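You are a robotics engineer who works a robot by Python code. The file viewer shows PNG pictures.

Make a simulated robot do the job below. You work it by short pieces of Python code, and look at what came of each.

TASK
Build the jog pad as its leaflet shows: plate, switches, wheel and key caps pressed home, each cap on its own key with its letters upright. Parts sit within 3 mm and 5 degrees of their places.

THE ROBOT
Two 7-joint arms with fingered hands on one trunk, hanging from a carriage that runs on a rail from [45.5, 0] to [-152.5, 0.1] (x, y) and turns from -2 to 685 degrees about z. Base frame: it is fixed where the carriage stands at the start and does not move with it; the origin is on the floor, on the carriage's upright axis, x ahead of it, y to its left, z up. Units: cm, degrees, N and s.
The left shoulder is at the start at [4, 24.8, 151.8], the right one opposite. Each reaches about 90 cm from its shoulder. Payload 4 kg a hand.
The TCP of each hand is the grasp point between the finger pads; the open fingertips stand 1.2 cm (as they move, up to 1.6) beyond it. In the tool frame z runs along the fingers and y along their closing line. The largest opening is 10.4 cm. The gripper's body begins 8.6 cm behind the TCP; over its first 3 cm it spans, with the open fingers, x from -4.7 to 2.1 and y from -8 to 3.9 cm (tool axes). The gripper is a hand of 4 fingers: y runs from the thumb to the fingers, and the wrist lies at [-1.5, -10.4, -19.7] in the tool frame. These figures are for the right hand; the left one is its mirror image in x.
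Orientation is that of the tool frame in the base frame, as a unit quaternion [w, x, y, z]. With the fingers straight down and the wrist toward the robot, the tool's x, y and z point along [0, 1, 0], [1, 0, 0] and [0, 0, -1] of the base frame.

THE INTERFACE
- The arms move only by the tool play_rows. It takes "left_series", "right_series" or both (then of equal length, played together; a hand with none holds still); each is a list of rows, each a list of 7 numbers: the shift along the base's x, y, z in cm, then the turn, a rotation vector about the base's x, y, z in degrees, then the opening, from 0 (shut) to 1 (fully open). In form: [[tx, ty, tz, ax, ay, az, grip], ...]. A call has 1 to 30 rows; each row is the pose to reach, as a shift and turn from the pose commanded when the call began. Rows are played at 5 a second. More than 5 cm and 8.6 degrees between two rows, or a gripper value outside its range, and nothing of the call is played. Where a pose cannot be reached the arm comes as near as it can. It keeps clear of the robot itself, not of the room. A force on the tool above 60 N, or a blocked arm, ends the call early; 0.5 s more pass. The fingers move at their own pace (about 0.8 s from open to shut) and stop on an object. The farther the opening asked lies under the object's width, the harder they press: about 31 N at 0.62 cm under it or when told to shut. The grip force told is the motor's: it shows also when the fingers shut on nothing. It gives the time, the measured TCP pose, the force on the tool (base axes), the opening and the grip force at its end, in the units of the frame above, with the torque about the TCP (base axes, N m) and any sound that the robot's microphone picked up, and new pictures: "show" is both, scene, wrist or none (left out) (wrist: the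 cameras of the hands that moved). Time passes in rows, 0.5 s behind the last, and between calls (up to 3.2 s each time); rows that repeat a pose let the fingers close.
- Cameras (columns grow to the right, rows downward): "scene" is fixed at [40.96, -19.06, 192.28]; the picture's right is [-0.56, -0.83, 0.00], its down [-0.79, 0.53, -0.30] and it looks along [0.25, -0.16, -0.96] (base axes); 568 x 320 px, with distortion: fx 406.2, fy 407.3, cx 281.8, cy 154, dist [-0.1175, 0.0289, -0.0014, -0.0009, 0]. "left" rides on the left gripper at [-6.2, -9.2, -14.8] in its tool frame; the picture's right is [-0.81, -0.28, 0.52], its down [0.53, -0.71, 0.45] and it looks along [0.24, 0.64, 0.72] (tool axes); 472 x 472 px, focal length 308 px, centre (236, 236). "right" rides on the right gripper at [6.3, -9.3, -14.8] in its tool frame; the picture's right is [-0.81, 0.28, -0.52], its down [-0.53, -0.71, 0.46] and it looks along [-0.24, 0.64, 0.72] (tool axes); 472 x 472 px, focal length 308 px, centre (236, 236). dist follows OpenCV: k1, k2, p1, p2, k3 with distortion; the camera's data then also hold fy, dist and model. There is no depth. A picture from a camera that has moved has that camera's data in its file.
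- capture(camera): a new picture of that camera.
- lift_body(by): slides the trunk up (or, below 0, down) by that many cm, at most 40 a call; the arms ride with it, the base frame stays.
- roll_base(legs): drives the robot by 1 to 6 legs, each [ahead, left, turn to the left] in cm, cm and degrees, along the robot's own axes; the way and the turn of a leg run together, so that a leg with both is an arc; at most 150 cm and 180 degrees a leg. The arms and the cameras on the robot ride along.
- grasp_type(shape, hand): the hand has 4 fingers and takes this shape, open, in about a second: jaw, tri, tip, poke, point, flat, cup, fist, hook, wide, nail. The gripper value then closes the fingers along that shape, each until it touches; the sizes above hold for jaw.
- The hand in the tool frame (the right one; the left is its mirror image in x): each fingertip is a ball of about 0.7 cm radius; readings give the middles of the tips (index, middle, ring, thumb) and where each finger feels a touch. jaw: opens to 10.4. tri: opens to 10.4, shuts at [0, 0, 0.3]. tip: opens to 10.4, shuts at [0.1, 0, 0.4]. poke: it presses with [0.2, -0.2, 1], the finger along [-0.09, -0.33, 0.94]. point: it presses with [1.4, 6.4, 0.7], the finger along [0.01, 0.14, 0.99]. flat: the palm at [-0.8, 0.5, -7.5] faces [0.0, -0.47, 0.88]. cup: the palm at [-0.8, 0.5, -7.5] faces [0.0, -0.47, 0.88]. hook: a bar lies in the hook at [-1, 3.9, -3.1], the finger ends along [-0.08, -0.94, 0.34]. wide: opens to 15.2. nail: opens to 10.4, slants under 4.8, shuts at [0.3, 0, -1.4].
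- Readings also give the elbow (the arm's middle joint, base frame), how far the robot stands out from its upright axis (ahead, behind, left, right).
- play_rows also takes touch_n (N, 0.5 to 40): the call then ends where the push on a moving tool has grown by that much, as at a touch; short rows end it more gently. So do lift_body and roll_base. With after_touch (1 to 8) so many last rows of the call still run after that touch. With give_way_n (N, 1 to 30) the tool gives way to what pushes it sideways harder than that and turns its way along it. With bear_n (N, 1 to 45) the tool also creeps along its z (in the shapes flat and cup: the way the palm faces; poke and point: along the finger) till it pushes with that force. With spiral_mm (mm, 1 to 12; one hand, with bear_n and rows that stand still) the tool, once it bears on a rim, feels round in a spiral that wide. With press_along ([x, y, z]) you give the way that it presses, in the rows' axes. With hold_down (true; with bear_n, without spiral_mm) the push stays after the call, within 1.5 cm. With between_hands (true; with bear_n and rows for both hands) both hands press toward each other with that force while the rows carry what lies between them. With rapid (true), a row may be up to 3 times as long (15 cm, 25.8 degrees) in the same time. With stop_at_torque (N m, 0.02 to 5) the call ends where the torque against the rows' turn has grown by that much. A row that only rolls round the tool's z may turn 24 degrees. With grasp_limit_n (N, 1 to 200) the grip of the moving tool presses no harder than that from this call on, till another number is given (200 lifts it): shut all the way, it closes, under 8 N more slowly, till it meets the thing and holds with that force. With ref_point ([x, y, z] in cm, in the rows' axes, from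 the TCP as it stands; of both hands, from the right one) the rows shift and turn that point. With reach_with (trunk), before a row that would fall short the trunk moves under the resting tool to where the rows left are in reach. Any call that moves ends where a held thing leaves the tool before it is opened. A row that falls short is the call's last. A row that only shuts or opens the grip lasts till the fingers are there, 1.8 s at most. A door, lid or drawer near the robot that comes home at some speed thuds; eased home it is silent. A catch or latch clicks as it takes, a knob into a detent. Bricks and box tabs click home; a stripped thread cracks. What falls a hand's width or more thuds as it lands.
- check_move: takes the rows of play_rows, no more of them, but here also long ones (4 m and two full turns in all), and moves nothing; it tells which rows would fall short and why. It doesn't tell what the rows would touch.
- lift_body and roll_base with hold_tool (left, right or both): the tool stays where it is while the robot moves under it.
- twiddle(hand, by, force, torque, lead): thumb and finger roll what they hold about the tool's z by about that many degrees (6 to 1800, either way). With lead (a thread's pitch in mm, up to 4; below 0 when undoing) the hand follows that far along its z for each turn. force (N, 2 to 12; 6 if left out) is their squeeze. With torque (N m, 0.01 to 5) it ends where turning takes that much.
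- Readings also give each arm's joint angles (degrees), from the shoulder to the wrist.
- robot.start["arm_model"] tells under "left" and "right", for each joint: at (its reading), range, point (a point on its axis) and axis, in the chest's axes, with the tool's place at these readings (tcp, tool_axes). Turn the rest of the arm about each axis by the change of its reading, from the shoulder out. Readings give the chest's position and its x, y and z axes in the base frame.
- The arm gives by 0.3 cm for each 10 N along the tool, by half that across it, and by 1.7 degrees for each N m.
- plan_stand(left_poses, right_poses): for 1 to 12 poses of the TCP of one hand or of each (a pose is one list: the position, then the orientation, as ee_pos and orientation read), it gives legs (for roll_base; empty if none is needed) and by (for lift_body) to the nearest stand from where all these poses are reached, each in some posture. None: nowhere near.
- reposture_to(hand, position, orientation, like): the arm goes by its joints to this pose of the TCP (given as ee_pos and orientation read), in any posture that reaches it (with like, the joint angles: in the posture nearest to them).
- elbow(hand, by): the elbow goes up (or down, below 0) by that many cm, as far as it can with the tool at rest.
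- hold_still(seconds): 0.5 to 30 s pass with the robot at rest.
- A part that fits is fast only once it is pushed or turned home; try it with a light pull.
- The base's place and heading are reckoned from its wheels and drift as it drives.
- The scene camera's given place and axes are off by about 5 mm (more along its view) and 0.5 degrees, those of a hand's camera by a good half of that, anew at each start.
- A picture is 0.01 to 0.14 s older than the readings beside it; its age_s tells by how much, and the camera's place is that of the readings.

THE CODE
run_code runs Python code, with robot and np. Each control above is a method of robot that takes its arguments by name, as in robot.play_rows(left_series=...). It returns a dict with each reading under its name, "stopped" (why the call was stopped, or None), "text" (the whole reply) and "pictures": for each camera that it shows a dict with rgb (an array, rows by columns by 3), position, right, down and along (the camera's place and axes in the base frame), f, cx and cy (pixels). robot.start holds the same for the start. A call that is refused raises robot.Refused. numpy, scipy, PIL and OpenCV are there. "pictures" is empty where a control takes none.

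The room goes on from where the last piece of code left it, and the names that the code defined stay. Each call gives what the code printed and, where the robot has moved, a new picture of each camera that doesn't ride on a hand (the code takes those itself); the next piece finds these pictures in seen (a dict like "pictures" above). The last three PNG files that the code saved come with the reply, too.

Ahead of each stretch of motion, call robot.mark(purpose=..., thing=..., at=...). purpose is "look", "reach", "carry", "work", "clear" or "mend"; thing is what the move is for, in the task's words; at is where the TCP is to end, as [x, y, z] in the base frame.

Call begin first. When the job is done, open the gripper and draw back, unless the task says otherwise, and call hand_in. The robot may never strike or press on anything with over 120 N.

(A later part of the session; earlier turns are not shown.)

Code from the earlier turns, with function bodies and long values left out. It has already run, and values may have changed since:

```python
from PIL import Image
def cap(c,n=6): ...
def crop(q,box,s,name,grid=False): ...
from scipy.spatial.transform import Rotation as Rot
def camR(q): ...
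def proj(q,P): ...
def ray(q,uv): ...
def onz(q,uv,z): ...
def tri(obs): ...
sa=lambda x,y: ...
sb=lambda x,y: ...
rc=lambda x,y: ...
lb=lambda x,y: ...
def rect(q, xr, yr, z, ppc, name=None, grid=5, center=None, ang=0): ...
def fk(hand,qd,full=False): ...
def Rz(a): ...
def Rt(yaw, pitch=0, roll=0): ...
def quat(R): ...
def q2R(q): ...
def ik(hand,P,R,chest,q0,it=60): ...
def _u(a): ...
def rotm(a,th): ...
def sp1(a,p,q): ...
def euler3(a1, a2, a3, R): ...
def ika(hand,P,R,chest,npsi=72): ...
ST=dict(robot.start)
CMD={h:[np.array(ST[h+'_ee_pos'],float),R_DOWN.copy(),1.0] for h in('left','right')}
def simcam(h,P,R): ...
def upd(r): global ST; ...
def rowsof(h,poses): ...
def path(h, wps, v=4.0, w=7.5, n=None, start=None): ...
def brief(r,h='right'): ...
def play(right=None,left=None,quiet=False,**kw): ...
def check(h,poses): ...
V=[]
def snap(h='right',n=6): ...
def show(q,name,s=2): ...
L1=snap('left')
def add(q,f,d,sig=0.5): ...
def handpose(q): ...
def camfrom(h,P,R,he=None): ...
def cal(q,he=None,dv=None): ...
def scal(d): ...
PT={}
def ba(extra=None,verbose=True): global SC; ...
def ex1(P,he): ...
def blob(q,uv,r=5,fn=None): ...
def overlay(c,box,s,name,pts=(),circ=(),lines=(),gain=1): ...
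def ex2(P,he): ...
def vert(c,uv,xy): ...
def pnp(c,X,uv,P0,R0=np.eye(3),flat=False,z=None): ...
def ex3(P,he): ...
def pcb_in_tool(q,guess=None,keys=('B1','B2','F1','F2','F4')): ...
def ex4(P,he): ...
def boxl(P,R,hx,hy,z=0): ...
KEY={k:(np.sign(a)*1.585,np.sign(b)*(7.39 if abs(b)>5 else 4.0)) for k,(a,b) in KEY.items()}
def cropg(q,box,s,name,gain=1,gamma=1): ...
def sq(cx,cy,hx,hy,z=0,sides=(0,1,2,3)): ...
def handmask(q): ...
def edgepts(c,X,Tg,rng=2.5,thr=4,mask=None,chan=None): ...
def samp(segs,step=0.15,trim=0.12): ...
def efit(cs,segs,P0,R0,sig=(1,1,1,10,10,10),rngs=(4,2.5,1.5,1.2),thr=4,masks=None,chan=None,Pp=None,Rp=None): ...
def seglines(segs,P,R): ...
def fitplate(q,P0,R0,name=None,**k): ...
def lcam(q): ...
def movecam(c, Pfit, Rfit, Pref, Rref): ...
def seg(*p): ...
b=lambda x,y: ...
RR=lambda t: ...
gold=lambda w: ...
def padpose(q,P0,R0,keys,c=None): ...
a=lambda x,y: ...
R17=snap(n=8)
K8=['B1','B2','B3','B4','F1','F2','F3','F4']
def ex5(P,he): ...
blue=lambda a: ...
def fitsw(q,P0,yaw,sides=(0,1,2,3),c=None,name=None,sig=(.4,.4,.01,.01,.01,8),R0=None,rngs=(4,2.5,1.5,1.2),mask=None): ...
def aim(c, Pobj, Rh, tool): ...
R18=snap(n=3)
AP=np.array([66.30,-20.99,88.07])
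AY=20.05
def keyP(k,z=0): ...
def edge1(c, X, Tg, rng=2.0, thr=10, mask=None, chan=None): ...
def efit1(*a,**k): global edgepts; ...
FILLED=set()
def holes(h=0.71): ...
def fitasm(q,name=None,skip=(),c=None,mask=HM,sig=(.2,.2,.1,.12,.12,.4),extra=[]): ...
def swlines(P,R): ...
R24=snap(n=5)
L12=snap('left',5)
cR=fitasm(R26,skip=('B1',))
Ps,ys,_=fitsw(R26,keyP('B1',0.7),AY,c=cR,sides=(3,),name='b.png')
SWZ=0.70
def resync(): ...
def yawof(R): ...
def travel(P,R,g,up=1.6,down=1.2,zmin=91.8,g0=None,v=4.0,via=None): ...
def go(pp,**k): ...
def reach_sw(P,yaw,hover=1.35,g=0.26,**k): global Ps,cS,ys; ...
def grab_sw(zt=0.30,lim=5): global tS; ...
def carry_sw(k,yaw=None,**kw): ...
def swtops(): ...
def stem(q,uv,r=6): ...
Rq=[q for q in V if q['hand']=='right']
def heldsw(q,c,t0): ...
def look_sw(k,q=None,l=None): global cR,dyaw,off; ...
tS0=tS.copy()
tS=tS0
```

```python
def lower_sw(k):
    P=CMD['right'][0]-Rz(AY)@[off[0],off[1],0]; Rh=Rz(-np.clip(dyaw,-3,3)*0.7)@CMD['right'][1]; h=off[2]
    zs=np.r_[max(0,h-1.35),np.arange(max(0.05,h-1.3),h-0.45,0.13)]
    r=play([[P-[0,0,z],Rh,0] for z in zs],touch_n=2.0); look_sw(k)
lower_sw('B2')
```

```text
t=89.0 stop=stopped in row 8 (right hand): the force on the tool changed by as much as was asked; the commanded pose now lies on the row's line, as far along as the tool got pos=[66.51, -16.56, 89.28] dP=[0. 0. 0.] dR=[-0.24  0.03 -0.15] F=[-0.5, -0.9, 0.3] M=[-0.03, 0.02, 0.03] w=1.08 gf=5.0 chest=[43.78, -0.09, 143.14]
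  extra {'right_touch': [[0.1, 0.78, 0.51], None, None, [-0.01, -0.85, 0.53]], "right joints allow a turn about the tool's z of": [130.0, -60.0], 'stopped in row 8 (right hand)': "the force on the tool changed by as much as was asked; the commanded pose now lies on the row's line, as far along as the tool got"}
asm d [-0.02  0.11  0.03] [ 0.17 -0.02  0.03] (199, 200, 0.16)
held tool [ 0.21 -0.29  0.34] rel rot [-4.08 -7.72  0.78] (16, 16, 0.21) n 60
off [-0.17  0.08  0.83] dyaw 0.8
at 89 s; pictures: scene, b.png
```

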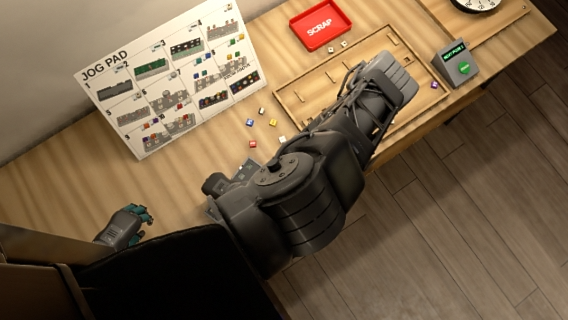

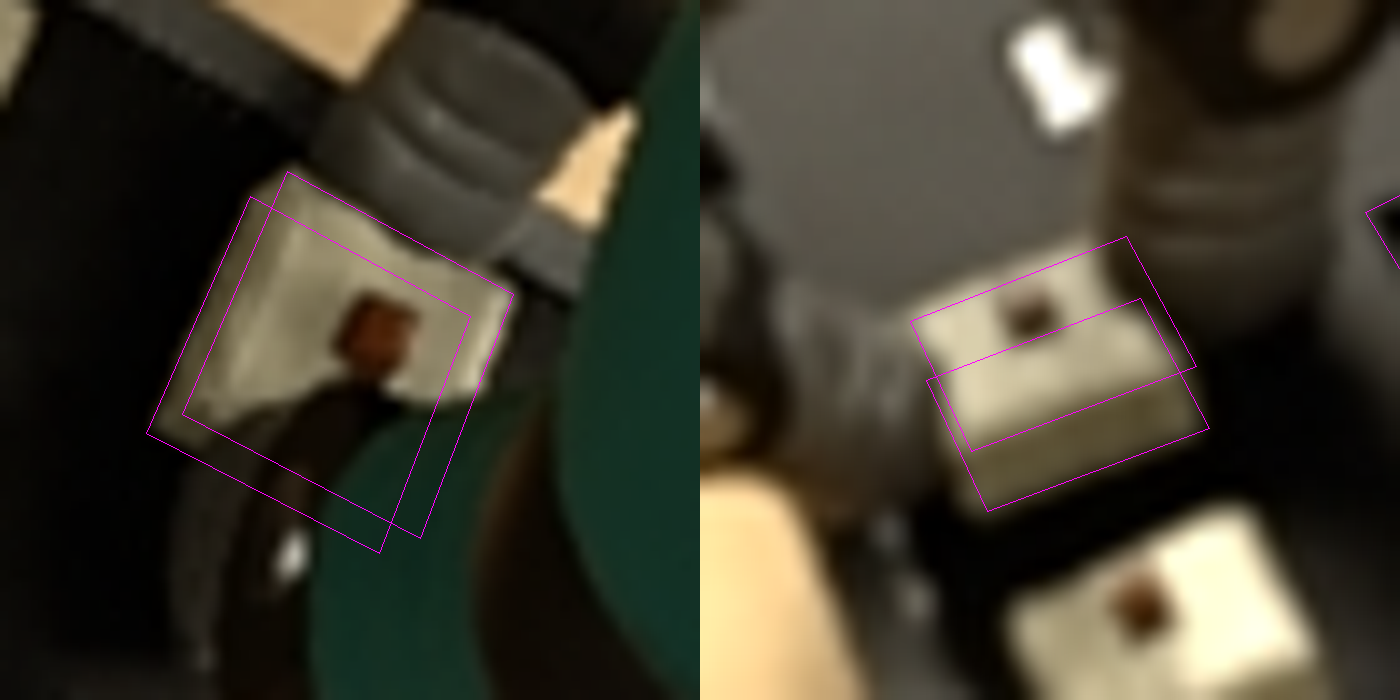

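```python
def press_sw(k,F=22):
    P=CMD['right'][0].copy(); Rh=CMD['right'][1]; c=cR
    Pt=P+(keyP(k,2.12)-c['P'])+Rh@[-0.03,0.04,0]
    robot.mark(purpose='work',thing='switch',at=keyP(k,1.8).round(2).tolist())
    r=play([[P,Rh,0.2],[(P+Pt)/2,Rh,0.2],[Pt+[0,0,.12],Rh,0.2],[Pt+[0,0,.12],Rh,0.0]]+[[Pt-[0,0,z],Rh,0] for z in(0.15,0.4,0.65,0.9,1.1,1.3,1.5)],touch_n=F,grasp_limit_n=15)
    resync(); ok='snap' in str(r.get('heard'))
    if ok: FILLED.add(k)
    return ok
c=cal(Rq[-3]); p,y,_=fitsw(Rq[-3],[55.95,-43.2,87.21],0,rngs=(8,5,2.5,1.5,1.2),name='c.png'); SW3=(p,y)
print('tray corner',onz(c,(493/2,842/2),88.05))
print(press_sw('B2'))
```

```text
sw [ 55.96 -43.26  87.21] yaw -10.4 (32, 32, 0.08) tool [-2.84 -5.09  1.48] relyaw -38.2 hand [ 59.16 -38.36  88.59]
tray corner [ 55.98 -43.82  88.05]
t=93.6 stop=stopped in row 11 (right hand): the force on the tool changed by as much as was asked; the commanded pose now lies on the row's line, as far along as the tool got pos=[66.27, -16.62, 89.72] dP=[0. 0. 0.] dR=[-0.15 -0.04 -0.15] F=[-2.6, -2.4, 4.4] M=[-0.01, 0.03, -0.04] w=0.0 gf=4.7 chest=[43.77, -0.11, 143.13]
  extra {"right joints allow a turn about the tool's z of": [130.0, -50.0], 'heard': 'snap', 'stopped in row 11 (right hand)': "the force on the tool changed by as much as was asked; the commanded pose now lies on the row's line, as far along as the tool got"}
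True
at 94 s; pictures: scene, c.png
```

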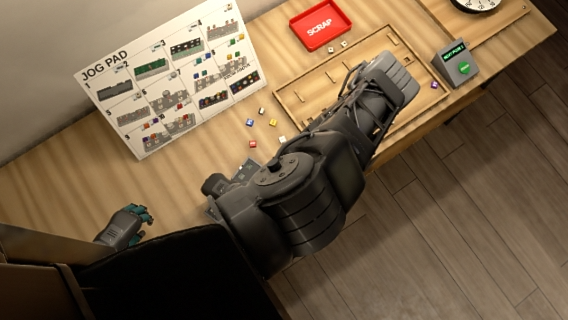

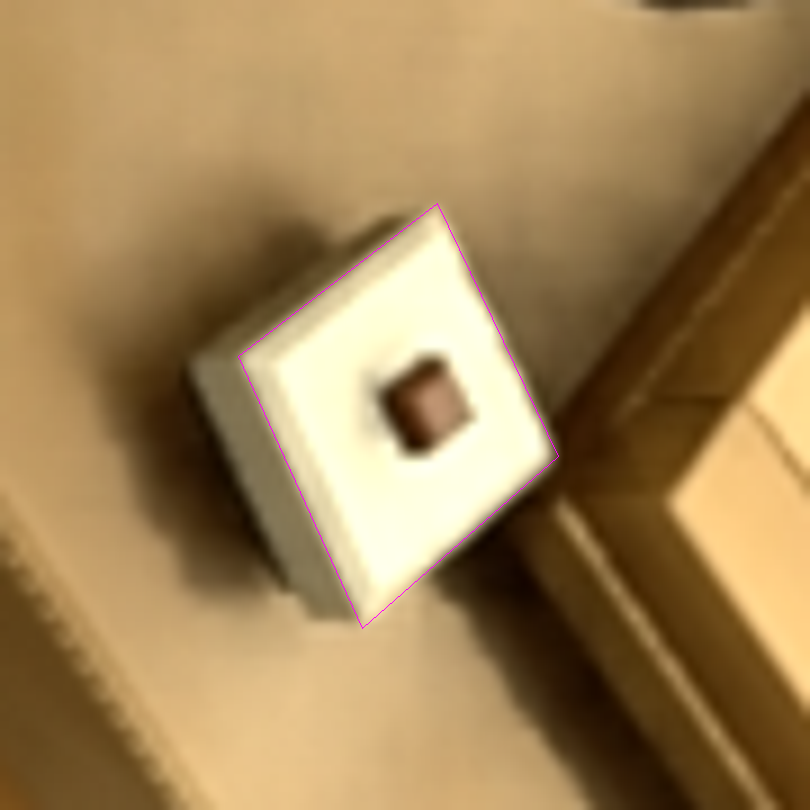

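```python
robot.mark(purpose='reach',thing='switch',at=[55.96,-43.26,87.5])
r=go(travel(SW3[0]+[0,0.05,1.5],Rt(-4,1),0.24,down=0.9))
q=snap(n=4); Ps,ys,cS=fitsw(q,SW3[0],-10.4,name='a.png',rngs=(6,4,2.5,1.5,1.2),sides=(0,1,3)); show(q,'b.png')
```

```text
10 rows
t=96.0 stop=None pos=[55.97, -43.33, 88.88] dP=[ 0.01 -0.12  0.17] dR=[ 0.45 -0.04 -0.05] F=[0.1, -0.8, 0.0] M=[0.05, 0.04, -0.02] w=2.63 gf=0.0 chest=[43.78, -0.08, 143.14]
  extra {"right joints allow a turn about the tool's z of": [50.0, -270.0]}
sw [ 56.03 -43.29  87.21] yaw -10.7 (24, 24, 0.13) tool [0.03 0.02 1.56] relyaw -6.6 hand [ 56.03 -43.33  88.77]
at 96 s; pictures: scene, a.png, b.png
```

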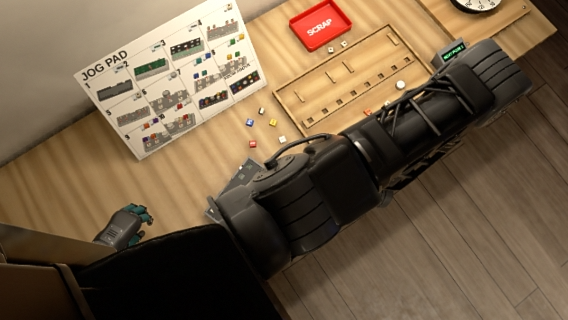

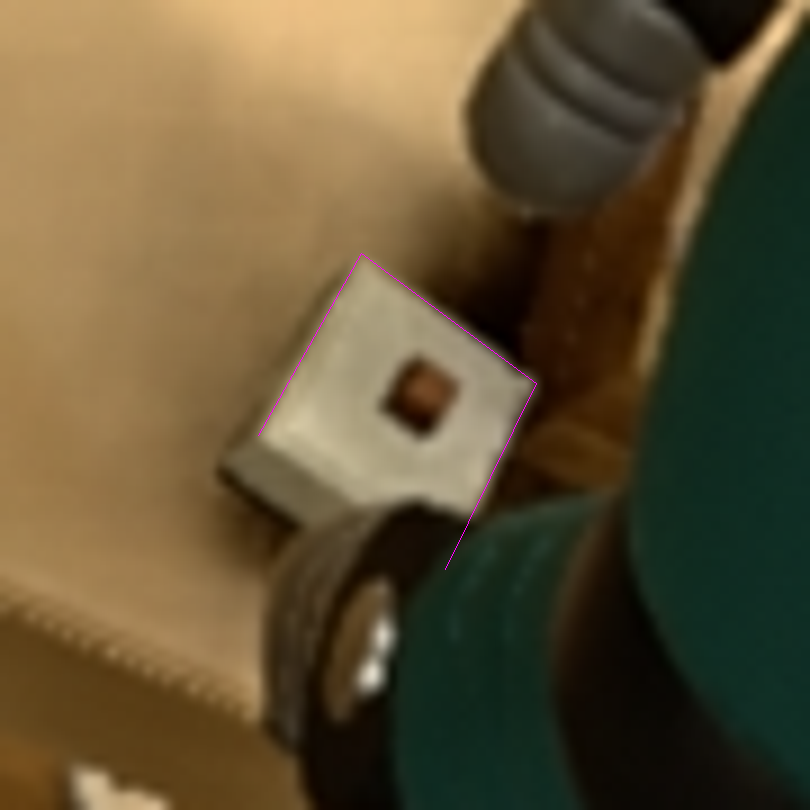

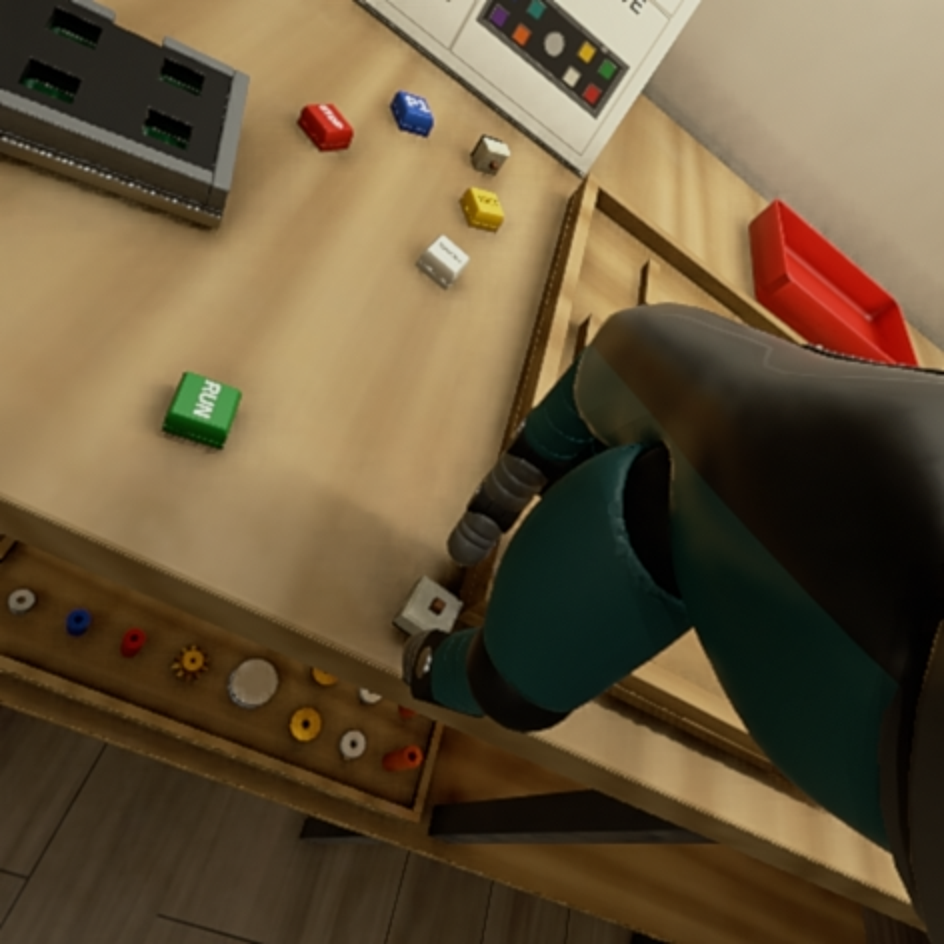

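```python
def grab_sw(zt=0.30,lim=5,yaw=None,g=0.23):
    global tS
    Rh=Rt(ys if yaw is None else yaw,1); P=aim(cS,Ps,Rh,[0.03,0.0,zt]); P0=CMD['right'][0]
    r=play([[P0+(P-P0)*[.8,.8,.45],Rh,g],[P+[0,0,.2],Rh,g],[P,Rh,g],[P,Rh,0.0]],grasp_limit_n=lim,quiet=True); brief(r)
    t=[x for x in r.get('right_touch',[]) if x]
    q=snap(n=3); c=cal(q); zz=0.6*(c['P'][2]-Ps[2])+0.4*zt
    p,R=heldsw(q,c,[0.1,-0.08,zz]); tS=c['R'].T@(p-c['P'])
    ok=len(t)==2 and 0.85<r['right_width']<1.4; print('ok',ok); return ok
if grab_sw(0.27,yaw=-5): carry_sw('B3'); look_sw('B3')
```

```text
t=98.2 stop=None pos=[56.21, -43.28, 87.33] dP=[ 0.25 -0.08 -0.09] dR=[0.37 0.2  0.05] F=[-0.1, -0.1, -0.7] M=[0.0, 0.02, 0.01] w=1.18 gf=5.3 chest=[43.78, -0.08, 143.14]
  extra {'right_touch': [[0.1, 0.85, 0.37], None, None, [0.01, -0.81, 0.26]], "right joints allow a turn about the tool's z of": [50.0, -270.0]}
held tool [-0.05 -0.05  0.16] rel rot [ 0.14  1.28 -0.07] (14, 16, 0.14) n 57
ok True
9 rows
t=100.4 stop=None pos=[69.35, -24.16, 89.54] dP=[ 0.15 -0.02 -0.17] dR=[ 0.01 -0.01 -0.44] F=[0.0, -0.7, -0.3] M=[-0.02, 0.0, -0.02] w=0.96 gf=4.9 chest=[43.7, -0.03, 143.0]
  extra {'right_touch': [[0.24, 0.75, 0.4], None, None, [0.0, -0.87, 0.27]], "right joints allow a turn about the tool's z of": [30.0, -50.0]}
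asm d [-0.   -0.08 -0.1 ] [ 0.09 -0.07 -0.13] (154, 204, 0.17)
held tool [ 0.   -0.1   0.16] rel rot [-0.27  0.51 -2.01] (16, 16, 0.16) n 56
off [0.14 0.02 1.44] dyaw -1.8
at 100 s; pictures: scene, b.png
```

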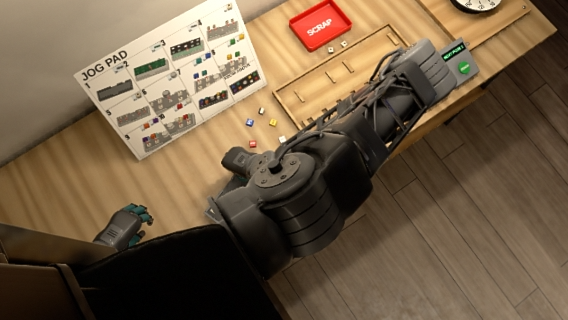

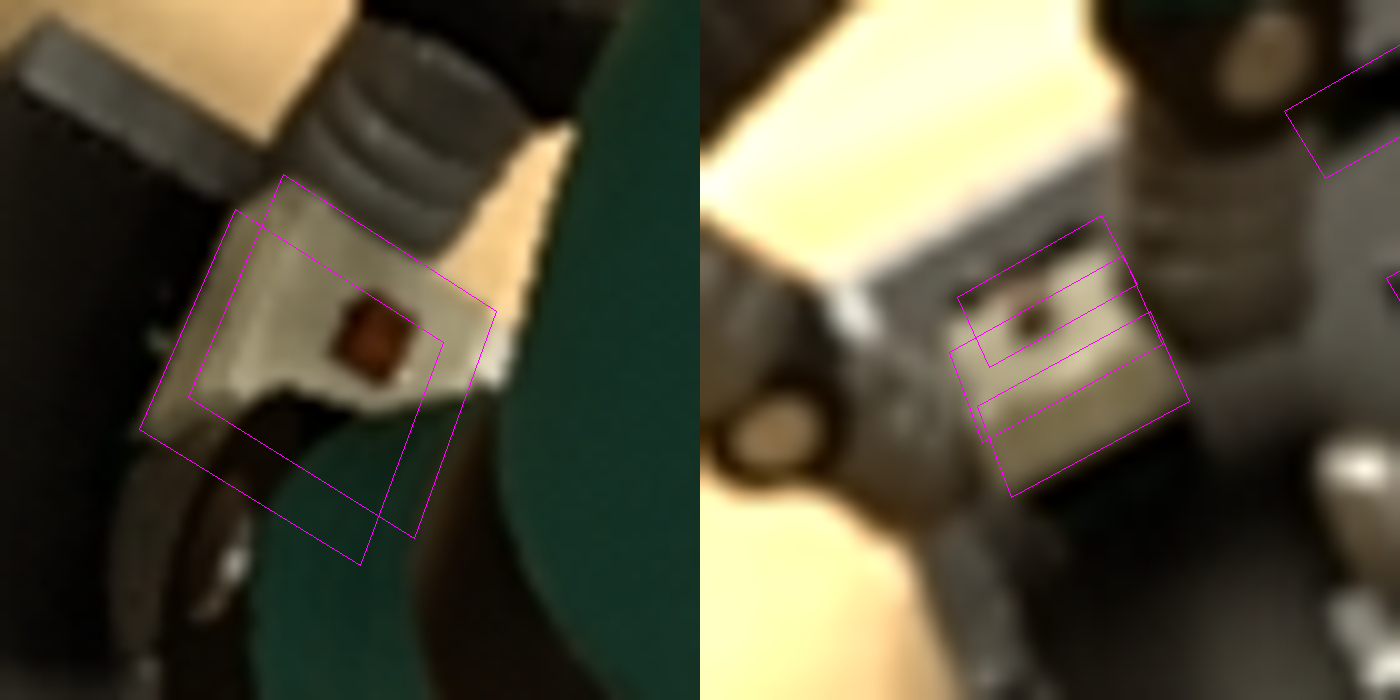

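```python
lower_sw('B3')
```

```text
t=102.0 stop=stopped in row 6 (right hand): the force on the tool changed by as much as was asked; the commanded pose now lies on the row's line, as far along as the tool got pos=[69.27, -24.38, 89.36] dP=[0. 0. 0.] dR=[-0.07  0.06 -0.27] F=[-0.6, -0.1, 0.3] M=[-0.03, 0.03, 0.0] w=0.94 gf=5.0 chest=[43.71, -0.02, 143.0]
  extra {'right_touch': [[0.13, 0.76, 0.48], None, None, [-0.05, -0.79, 0.35]], "right joints allow a turn about the tool's z of": [140.0, -40.0], 'stopped in row 6 (right hand)': "the force on the tool changed by as much as was asked; the commanded pose now lies on the row's line, as far along as the tool got"}
asm d [ 0.01 -0.03 -0.01] [ 0.05 -0.07 -0.06] (156, 204, 0.18)
held tool [ 0.   -0.13  0.16] rel rot [-0.42  0.63 -1.54] (16, 16, 0.11) n 54
off [-0.   -0.07  1.18] dyaw 0.0
at 102 s; pictures: scene, b.png
```

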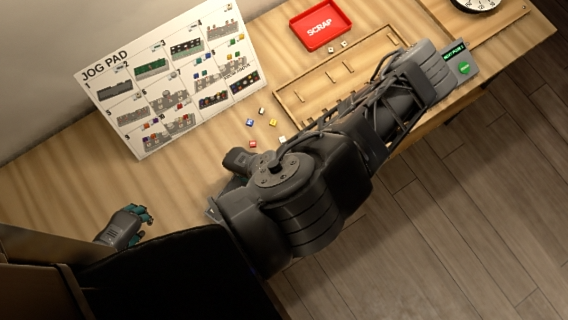

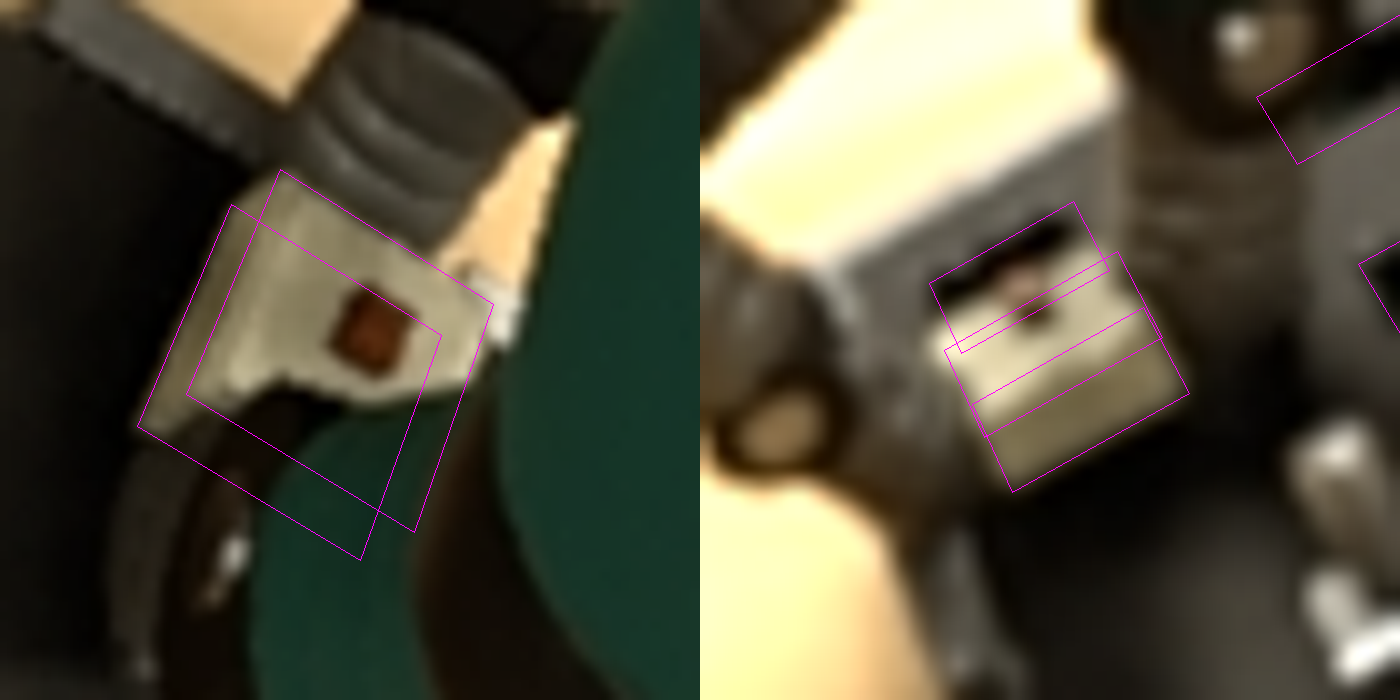

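```python
def nudge(k,dxy,down=0.5,F=3.0):
    P=CMD['right'][0]+Rz(AY)@[dxy[0],dxy[1],0]; Rh=CMD['right'][1]
    r=play([[P-[0,0,z],Rh,0] for z in np.r_[-0.03,np.arange(0.03,down,0.1)]],touch_n=F); look_sw(k)
nudge('B3',(0,0.08))
```

```text
t=103.6 stop=stopped in row 5 (right hand): the force on the tool changed by as much as was asked; the commanded pose now lies on the row's line, as far along as the tool got pos=[69.26, -24.13, 89.46] dP=[0. 0. 0.] dR=[-0.07  0.06 -0.27] F=[-0.5, -1.3, 0.8] M=[0.0, -0.02, 0.01] w=1.2 gf=5.0 chest=[43.71, -0.03, 143.0]
  extra {'right_touch': [[0.17, 0.77, 0.5], None, None, [0.04, -0.75, 0.22]], "right joints allow a turn about the tool's z of": [140.0, -50.0], 'stopped in row 5 (right hand)': "the force on the tool changed by as much as was asked; the commanded pose now lies on the row's line, as far along as the tool got"}
asm d [ 0.05 -0.01 -0.02] [ 0.06 -0.08 -0.06] (158, 204, 0.19)
held tool [-0.01 -0.04  0.16] rel rot [ 0.47  2.74 -2.36] (16, 16, 0.1) n 55
off [0.01 0.03 1.17] dyaw -0.8
at 104 s; pictures: scene, b.png
```

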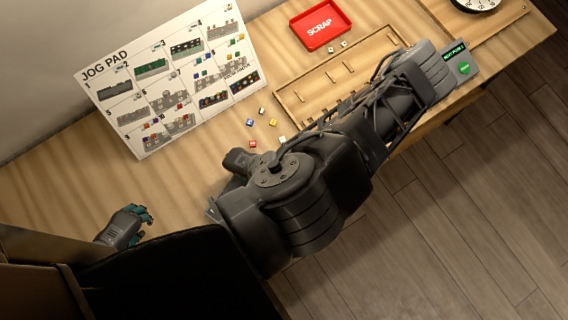

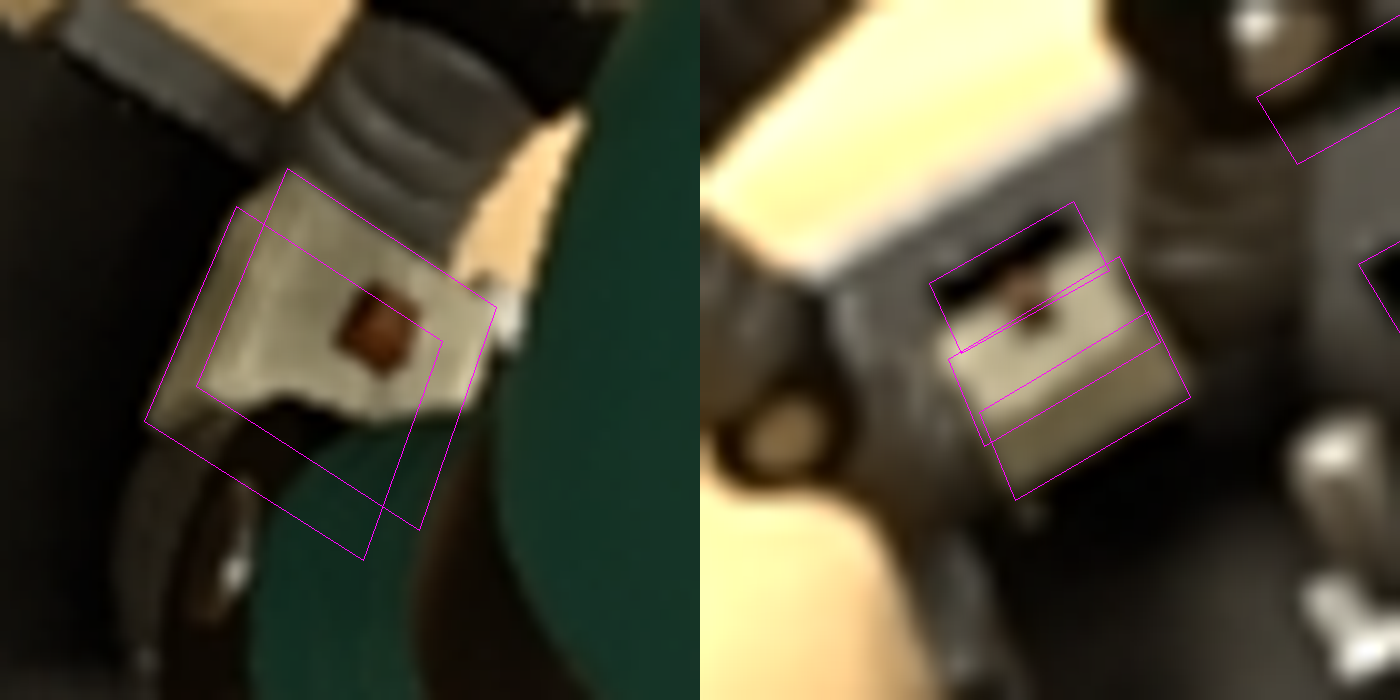

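```python
def release_sw(k):
    global cR
    P=CMD['right'][0].copy(); Rh=CMD['right'][1]; Pt=P+(keyP(k,2.2)-cR['P'])+Rh@[-0.03,0.04,0]
    r=play([[P,Rh,0.2],[(P+Pt)/2,Rh,0.2],[Pt,Rh,0.2]])
    q=snap(n=4); cR=fitasm(q,skip=(k,),extra=swtops()); uv,n=stem(q,proj(cR,keyP(k,SWZ+.29))[0]); z,e=vert(cR,uv,keyP(k)); print('stem height %.2f (home 0.99) side %.2f n %.0f'%(z-AP[2],e,n))
    p=keyP(k,SWZ); ls=[boxl(p,Rz(AY),.79,.79),boxl(p,Rz(AY),.79,.79,-.62)]
    u,v=proj(cR,p)[0].round().astype(int); im1=overlay(cR,(u-35,v-35,u+35,v+35),10,'b.png',lines=ls,gain=1.5)
    l=snap('left',4); cL=movecam(lcam(l),AP+[0.07,0.03,-0.02],Rz(AY),AP,Rz(AY)); u,v=proj(cL,p)[0].round().astype(int)
    im2=overlay(cL,(u-25,v-25,u+25,v+25),14,'b.png',lines=ls,gain=1.5)
    im=Image.new('RGB',(1400,700)); im.paste(im1,(0,0)); im.paste(im2,(700,0)); im.save('b.png')
    return abs(z-AP[2]-1.0)<0.2 and e<0.12
def push_sw(k,F=22):
    Rh=CMD['right'][1]; Pt=CMD['right'][0]+(keyP(k,2.15)-cR['P'])+Rh@[-0.03,0.04,0]
    robot.mark(purpose='work',thing='switch',at=keyP(k,1.8).round(2).tolist())
    r=play([[Pt+[0,0,.05],Rh,0.0]]+[[Pt-[0,0,z],Rh,0] for z in(0.15,0.4,0.65,0.9,1.1,1.3,1.5,1.7)],touch_n=F,grasp_limit_n=15)
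    resync(); ok='snap' in str(r.get('heard'))
    if ok: FILLED.add(k)
    return ok
if release_sw('B3'): print(push_sw('B3'))
```

```text
t=105.2 stop=None pos=[69.2, -24.24, 90.19] dP=[-0.07 -0.04 -0.14] dR=[-0.07  0.06 -0.27] F=[0.7, 0.2, 0.0] M=[-0.01, 0.01, -0.02] w=2.31 gf=0.0 chest=[43.71, -0.03, 143.0]
  extra {"right joints allow a turn about the tool's z of": [140.0, -40.0]}
asm d [ 0.06 -0.05  0.01] [ 0.04 -0.07 -0.01] (156, 204, 0.18)
stem height 0.99 (home 0.99) side 0.03 n 47
t=108.3 stop=stopped in row 9 (right hand): the force on the tool changed by as much as was asked; the commanded pose now lies on the row's line, as far along as the tool got pos=[69.28, -23.82, 89.95] dP=[0. 0. 0.] dR=[ 0.37 -0.52 -0.02] F=[0.0, 0.1, 2.1] M=[0.01, 0.04, -0.04] w=0.0 gf=4.9 chest=[43.7, -0.03, 142.98]
  extra {"right joints allow a turn about the tool's z of": [140.0, -50.0], 'heard': 'snap', 'stopped in row 9 (right hand)': "the force on the tool changed by as much as was asked; the commanded pose now lies on the row's line, as far along as the tool got"}
True
at 108 s; pictures: scene, b.png
```

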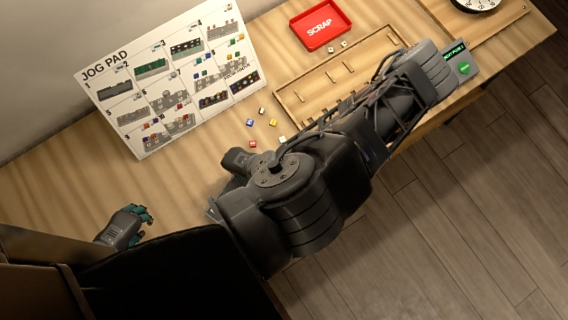

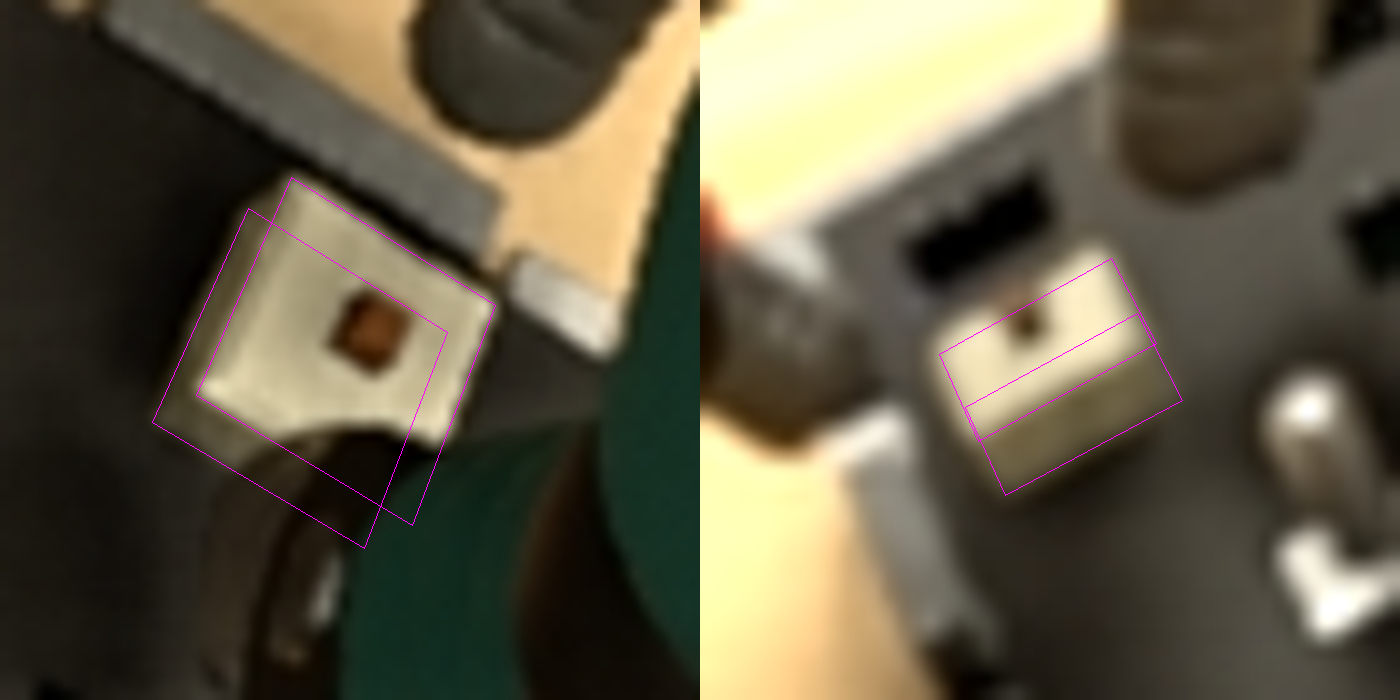

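```python
def scfit(P,half=.79,chan=blue):
    best=None
    for y in range(-40,50,10):
        p,R,info=efit(SC,sq(0,0,half,half),P,Rz(y),sig=(.4,.4,.01,.01,.01,20),chan=chan,rngs=(1.5,1.2,1.2),thr=2)
        X,T_=samp(sq(0,0,half,half)); g=edgepts(SC,p+X@R.T,T_@R.T,.3,2,None,chan)[3].mean()
        if best is None or g>best[0]: best=(g,p,(np.degrees(np.arctan2(R[1,0],R[0,0]))+45)%90-45)
    return best
_e=edgepts
def edgepts(c,X,Tg,rng=2.5,thr=4,mask=None,chan=None):
    m,n,ok,g=_e(c,X,Tg,rng,thr,mask,chan); return m,n,ok,g
_edge0=edgepts
for nm,P in(('sw2',[59.2,-38.3,87.21]),('E',[64.1,-69.6,88.1]),('F',[59.4,-67.2,88.1])): print(nm,scfit(P))
E=scfit([64.1,-69.6,88.1])
print([(a,round(ika('right',E[1],Rt(a,1),ST['chest position'])[2],1)) for a in(E[2],E[2]-90)])
q=reach_sw(E[1],E[2],hover=1.6)
```

```text
sw2 (np.float64(67.89019123688657), array([ 59.32, -38.32,  87.21]), np.float64(27.24722256780008))
E (np.float64(74.95353667379611), array([ 64.16, -69.63,  88.1 ]), np.float64(6.78051692887383))
F (np.float64(79.61573492950379), array([ 59.43, -67.25,  88.1 ]), np.float64(-30.49124149513581))
[(np.float64(6.78051692887383), np.float64(59.3)), (np.float64(-83.21948307112618), np.float64(51.3))]
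14 rows
t=111.5 stop=None pos=[64.24, -69.77, 89.68] dP=[ 0.08 -0.14 -0.02] dR=[ 0.34 -0.57  0.35] F=[-0.3, 1.2, 0.2] M=[-0.01, -0.02, 0.01] w=2.72 gf=0.2 chest=[43.69, -0.04, 142.47]
  extra {"right joints allow a turn about the tool's z of": [30.0, -270.0]}
sw [ 64.09 -69.53  88.1 ] yaw 10.1 (29, 32, 0.1) tool [ 0.27 -0.09  1.62] relyaw 3.0 hand [ 64.22 -69.8   89.71]
at 111 s; pictures: scene, a.png, b.png
```

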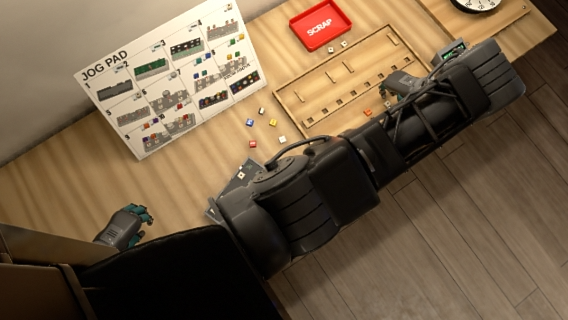

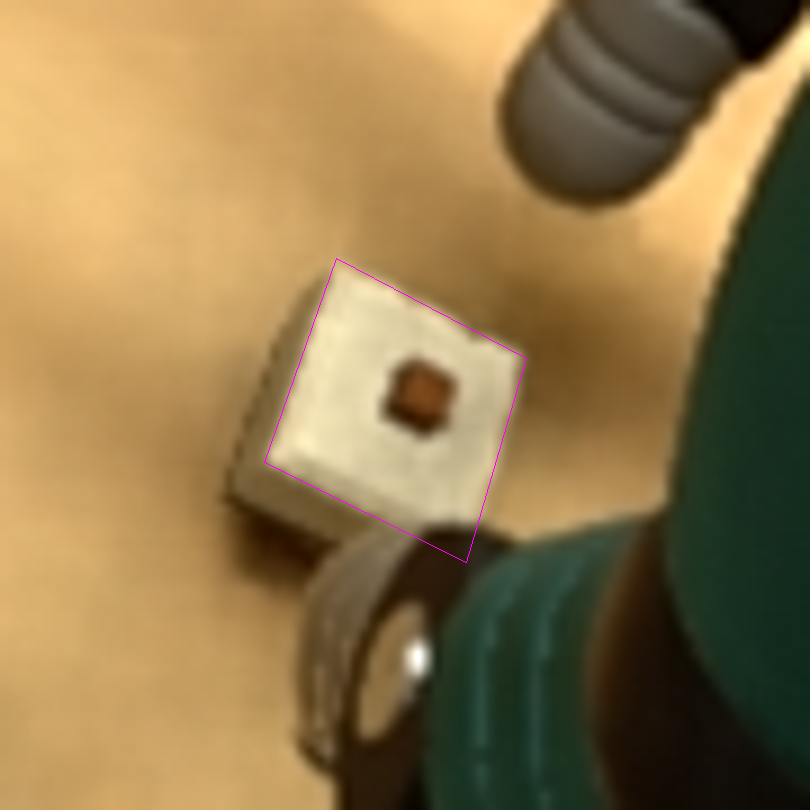

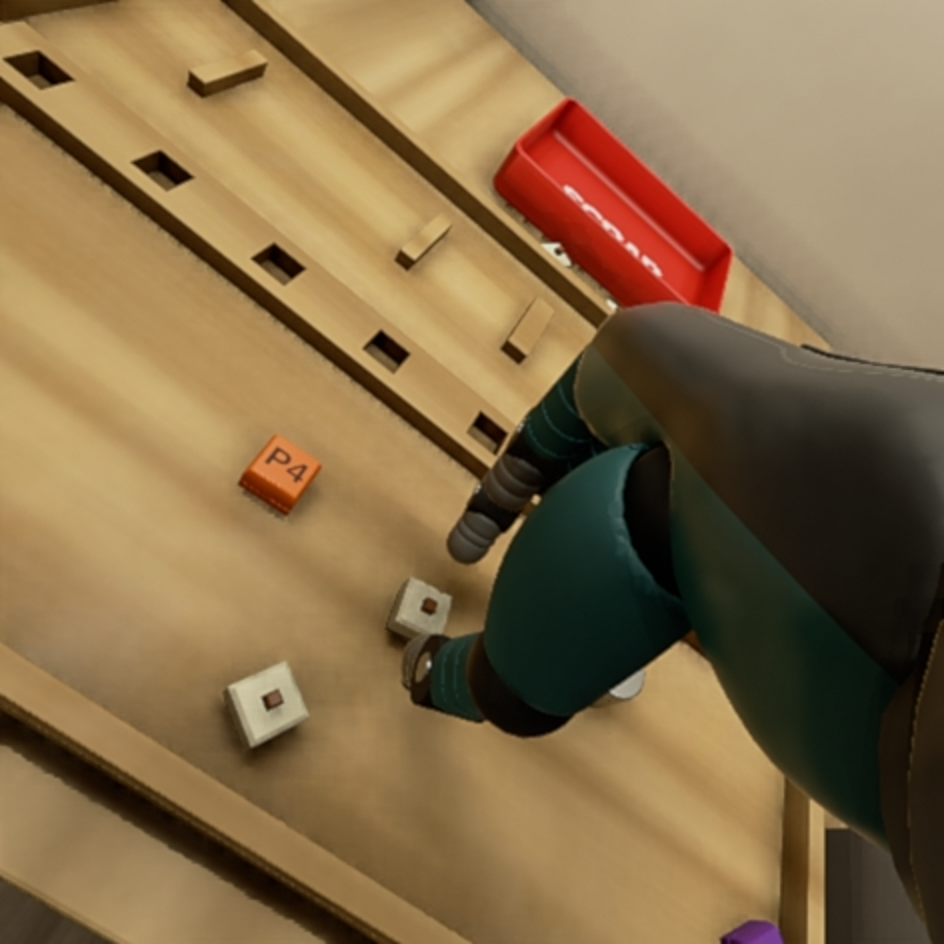

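```python
QE=q; c=cal(QE)
FS=(.4,.4,1,.01,.01,8)
fitsw(QE,Ps,ys,sig=FS); pF,yF,_=fitsw(QE,[59.43,-67.25,88.1],-30.5,rngs=(6,4,2.5,1.5,1.2)); fitsw(QE,pF,yF,sig=FS)
print('table refs'); fitsw(R17,[65.63,-41.3,87.21],-18,sig=FS); fitsw(R17,[59.23,-38.3,87.21],28,sig=FS); fitsw(Rq[-3],SW3[0],SW3[1],sig=FS)
uvE,_=stem(QE,proj(c,Ps+[0,0,.29])[0]); uvF,_=stem(QE,proj(c,pF+[0,0,.29])[0])
print(tri([(c,uvE),(SC,sb(825,723)),(cal(L1),(280+632/5,10+60/5))]),tri([(c,uvF),(SC,sb(853,846)),(cal(L1),(280+770/5,10+22/5))]))
print(tri([(c,uvE),(SC,sb(825,723))]),tri([(c,uvF),(SC,sb(853,846))]), 'ref',tri([(cal(R17),stem(R17,(205,311.5))[0]),(SC,sa(857,507))]))
print([onz(c,(x/2,y/2),88.02).round(2).tolist() for x,y in((39,69),(162,170),(278,263),(386,351))],[PT['H%d'%i].round(2).tolist() for i in range(1,5)])
rect(c,(54,74),(-78,-58),88.1,45,'a.png',1)
```

```text
sw [ 64.17 -69.57  87.96] yaw 10.2 (29, 32, 0.12) tool [ 0.22 -0.02  1.76] relyaw 3.0 hand [ 64.22 -69.8   89.71]
sw [ 59.38 -67.15  88.1 ] yaw -32.3 (32, 32, 0.17) tool [ 3.22 -4.46  1.67] relyaw -39.5 hand [ 64.22 -69.8   89.71]
sw [ 59.45 -67.18  87.83] yaw -31.8 (32, 32, 0.11) tool [ 3.18 -4.4   1.93] relyaw -39.0 hand [ 64.22 -69.8   89.71]
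table refs
sw [ 65.71 -41.39  87.01] yaw -18.3 (32, 32, 0.11) tool [0.03 0.03 3.55] relyaw 0.2 hand [ 65.62 -41.41  90.55]
sw [ 59.23 -38.38  86.92] yaw 27.6 (32, 32, 0.05) tool [ 0.82 -7.07  3.53] relyaw -43.8 hand [ 65.62 -41.41  90.55]
sw [ 55.99 -43.29  87.13] yaw -10.5 (32, 32, 0.09) tool [-2.88 -5.07  1.56] relyaw -38.3 hand [ 59.16 -38.36  88.59]
(array([ 64.05, -69.51,  88.56]), [0.06, 0.03, 0.03]) (array([ 59.35, -67.17,  88.41]), [0.04, 0.05, 0.02])
(array([ 64.11, -69.58,  88.38]), [0.03, 0.03]) (array([ 59.29, -67.11,  88.63]), [0.02, 0.02]) ref (array([ 65.68, -41.31,  87.44]), [0.03, 0.03])
[[71.89, -48.61, 88.02], [71.85, -53.54, 88.02], [71.92, -58.46, 88.02], [71.92, -63.42, 88.02]] [[72.15, -48.5, 88.02], [72.1, -53.46, 88.02], [72.13, -58.48, 88.02], [72.14, -63.49, 88.02]]
at 111 s; pictures: a.png
```

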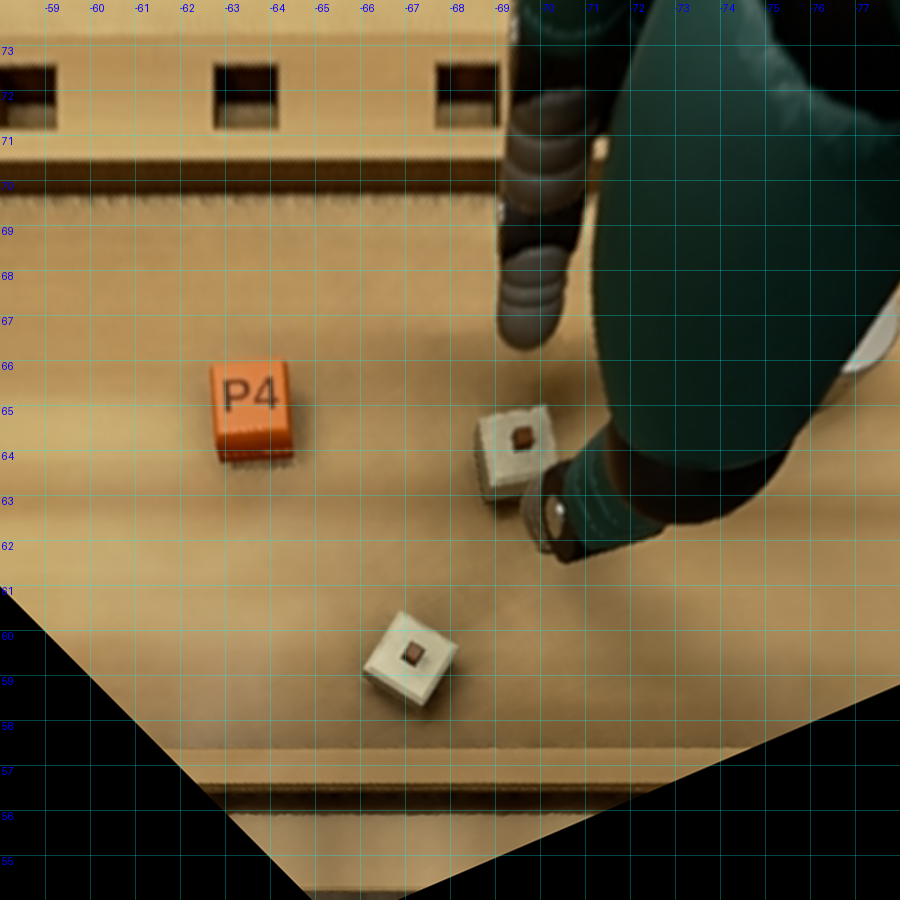

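```python
Rh=Rt(10.1,1); P=aim(cS,Ps,Rh,[0.03,0,0.0]); P0=CMD['right'][0]
r=play([[P0+(P-P0)*[.8,.8,.4],Rh,.24]]+[[P+[0,0,z],Rh,.24] for z in(.55,.3,.1,-.05,-.2,-.35,-.5,-.65)],touch_n=2.0)
q=snap(n=3); c=cal(q); tt=[t for t in r.get('right_touch',[]) if t]; print(c['P'],tt)
ZTR=c['P'][2]-0.03; print('outline z',ZTR)
Ps,ys,cS=fitsw(q,[Ps[0],Ps[1],ZTR],ys,sides=(0,2,3),name='a.png')
```

```text
t=113.2 stop=stopped in row 6 (right hand): the force on the tool changed by as much as was asked; the commanded pose now lies on the row's line, as far along as the tool got pos=[64.12, -69.54, 88.13] dP=[0. 0. 0.] dR=[ 0.38 -0.56  0.04] F=[0.0, 0.7, 0.9] M=[0.0, -0.01, -0.02] w=2.76 gf=0.0 chest=[43.69, -0.04, 142.47]
  extra {'right_touch': [[0.24, 2.03, 1.17], None, None, None], "right joints allow a turn about the tool's z of": [60.0, -270.0], 'stopped in row 6 (right hand)': "the force on the tool changed by as much as was asked; the commanded pose now lies on the row's line, as far along as the tool got"}
[ 64.16 -69.58  88.12] [[0.24, 2.03, 1.17]]
outline z 88.0889434566328
sw [ 64.06 -69.59  88.09] yaw 10.5 (24, 24, 0.05) tool [ 0.   -0.09  0.03] relyaw 0.3 hand [ 64.16 -69.58  88.12]
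at 113 s; pictures: scene, a.png
```

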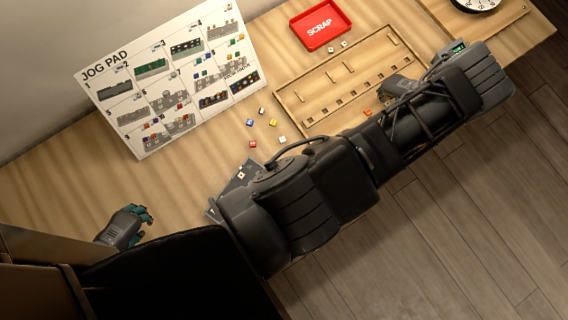

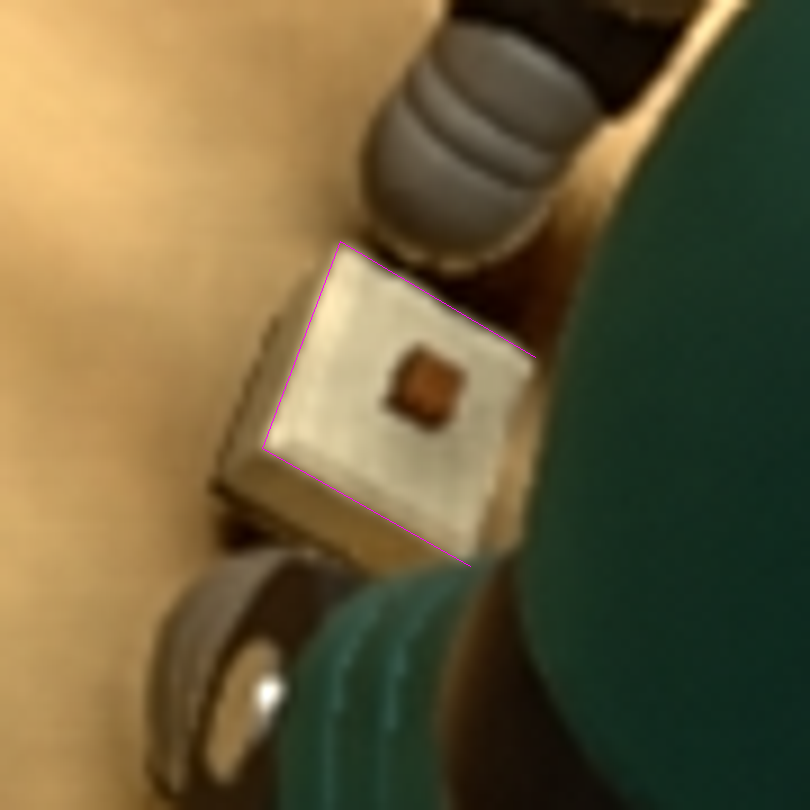

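```python
ZTR=88.07; resync(); Rh=CMD['right'][1]; P=CMD['right'][0]+[0,0,0.3]+Rh@[0,-0.05,0]
r=play([[P,Rh,.24],[P,Rh,0.0]],grasp_limit_n=5)
q=snap(n=3); c=cal(q); p,R=heldsw(q,c,[0.1,-0.08,0.5*(c['P'][2]-ZTR)+0.16]); tS=c['R'].T@(p-c['P'])
if len([x for x in r.get('right_touch',[]) if x])==2 and 0.85<r['right_width']<1.4: carry_sw('B4'); look_sw('B4')
```

```text
t=114.5 stop=None pos=[63.99, -69.66, 88.45] dP=[-0.08 -0.1   0.05] dR=[ 0.31 -0.65  0.04] F=[0.1, -0.4, -0.4] M=[-0.01, -0.01, 0.02] w=1.31 gf=5.4 chest=[43.69, -0.03, 142.47]
  extra {'right_touch': [[0.1, 0.5, 0.38], None, None, [0.12, -1.12, 0.24]], "right joints allow a turn about the tool's z of": [40.0, -270.0]}
held tool [ 0.05 -0.3   0.34] rel rot [ 0.26 -1.92  1.53] (16, 16, 0.37) n 58
14 rows
t=117.8 stop=None pos=[70.58, -27.2, 89.87] dP=[-0.05  0.13 -0.01] dR=[ 0.33 -0.36  0.13] F=[0.1, 0.0, -0.1] M=[0.01, 0.0, 0.01] w=1.3 gf=5.0 chest=[43.9, -0.08, 142.56]
  extra {'right_touch': [[0.1, 0.55, 0.4], None, None, [0.04, -0.88, 0.29]], "right joints allow a turn about the tool's z of": [30.0, -40.0]}
asm d [ 0.06 -0.02 -0.  ] [-0.15 -0.12 -0.08] (127, 208, 0.18)
held tool [ 0.1  -0.19  0.34] rel rot [1.3  0.45 0.13] (16, 16, 0.19) n 54
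off [0.08 0.17 1.49] dyaw 0.9
at 118 s; pictures: scene, b.png
```

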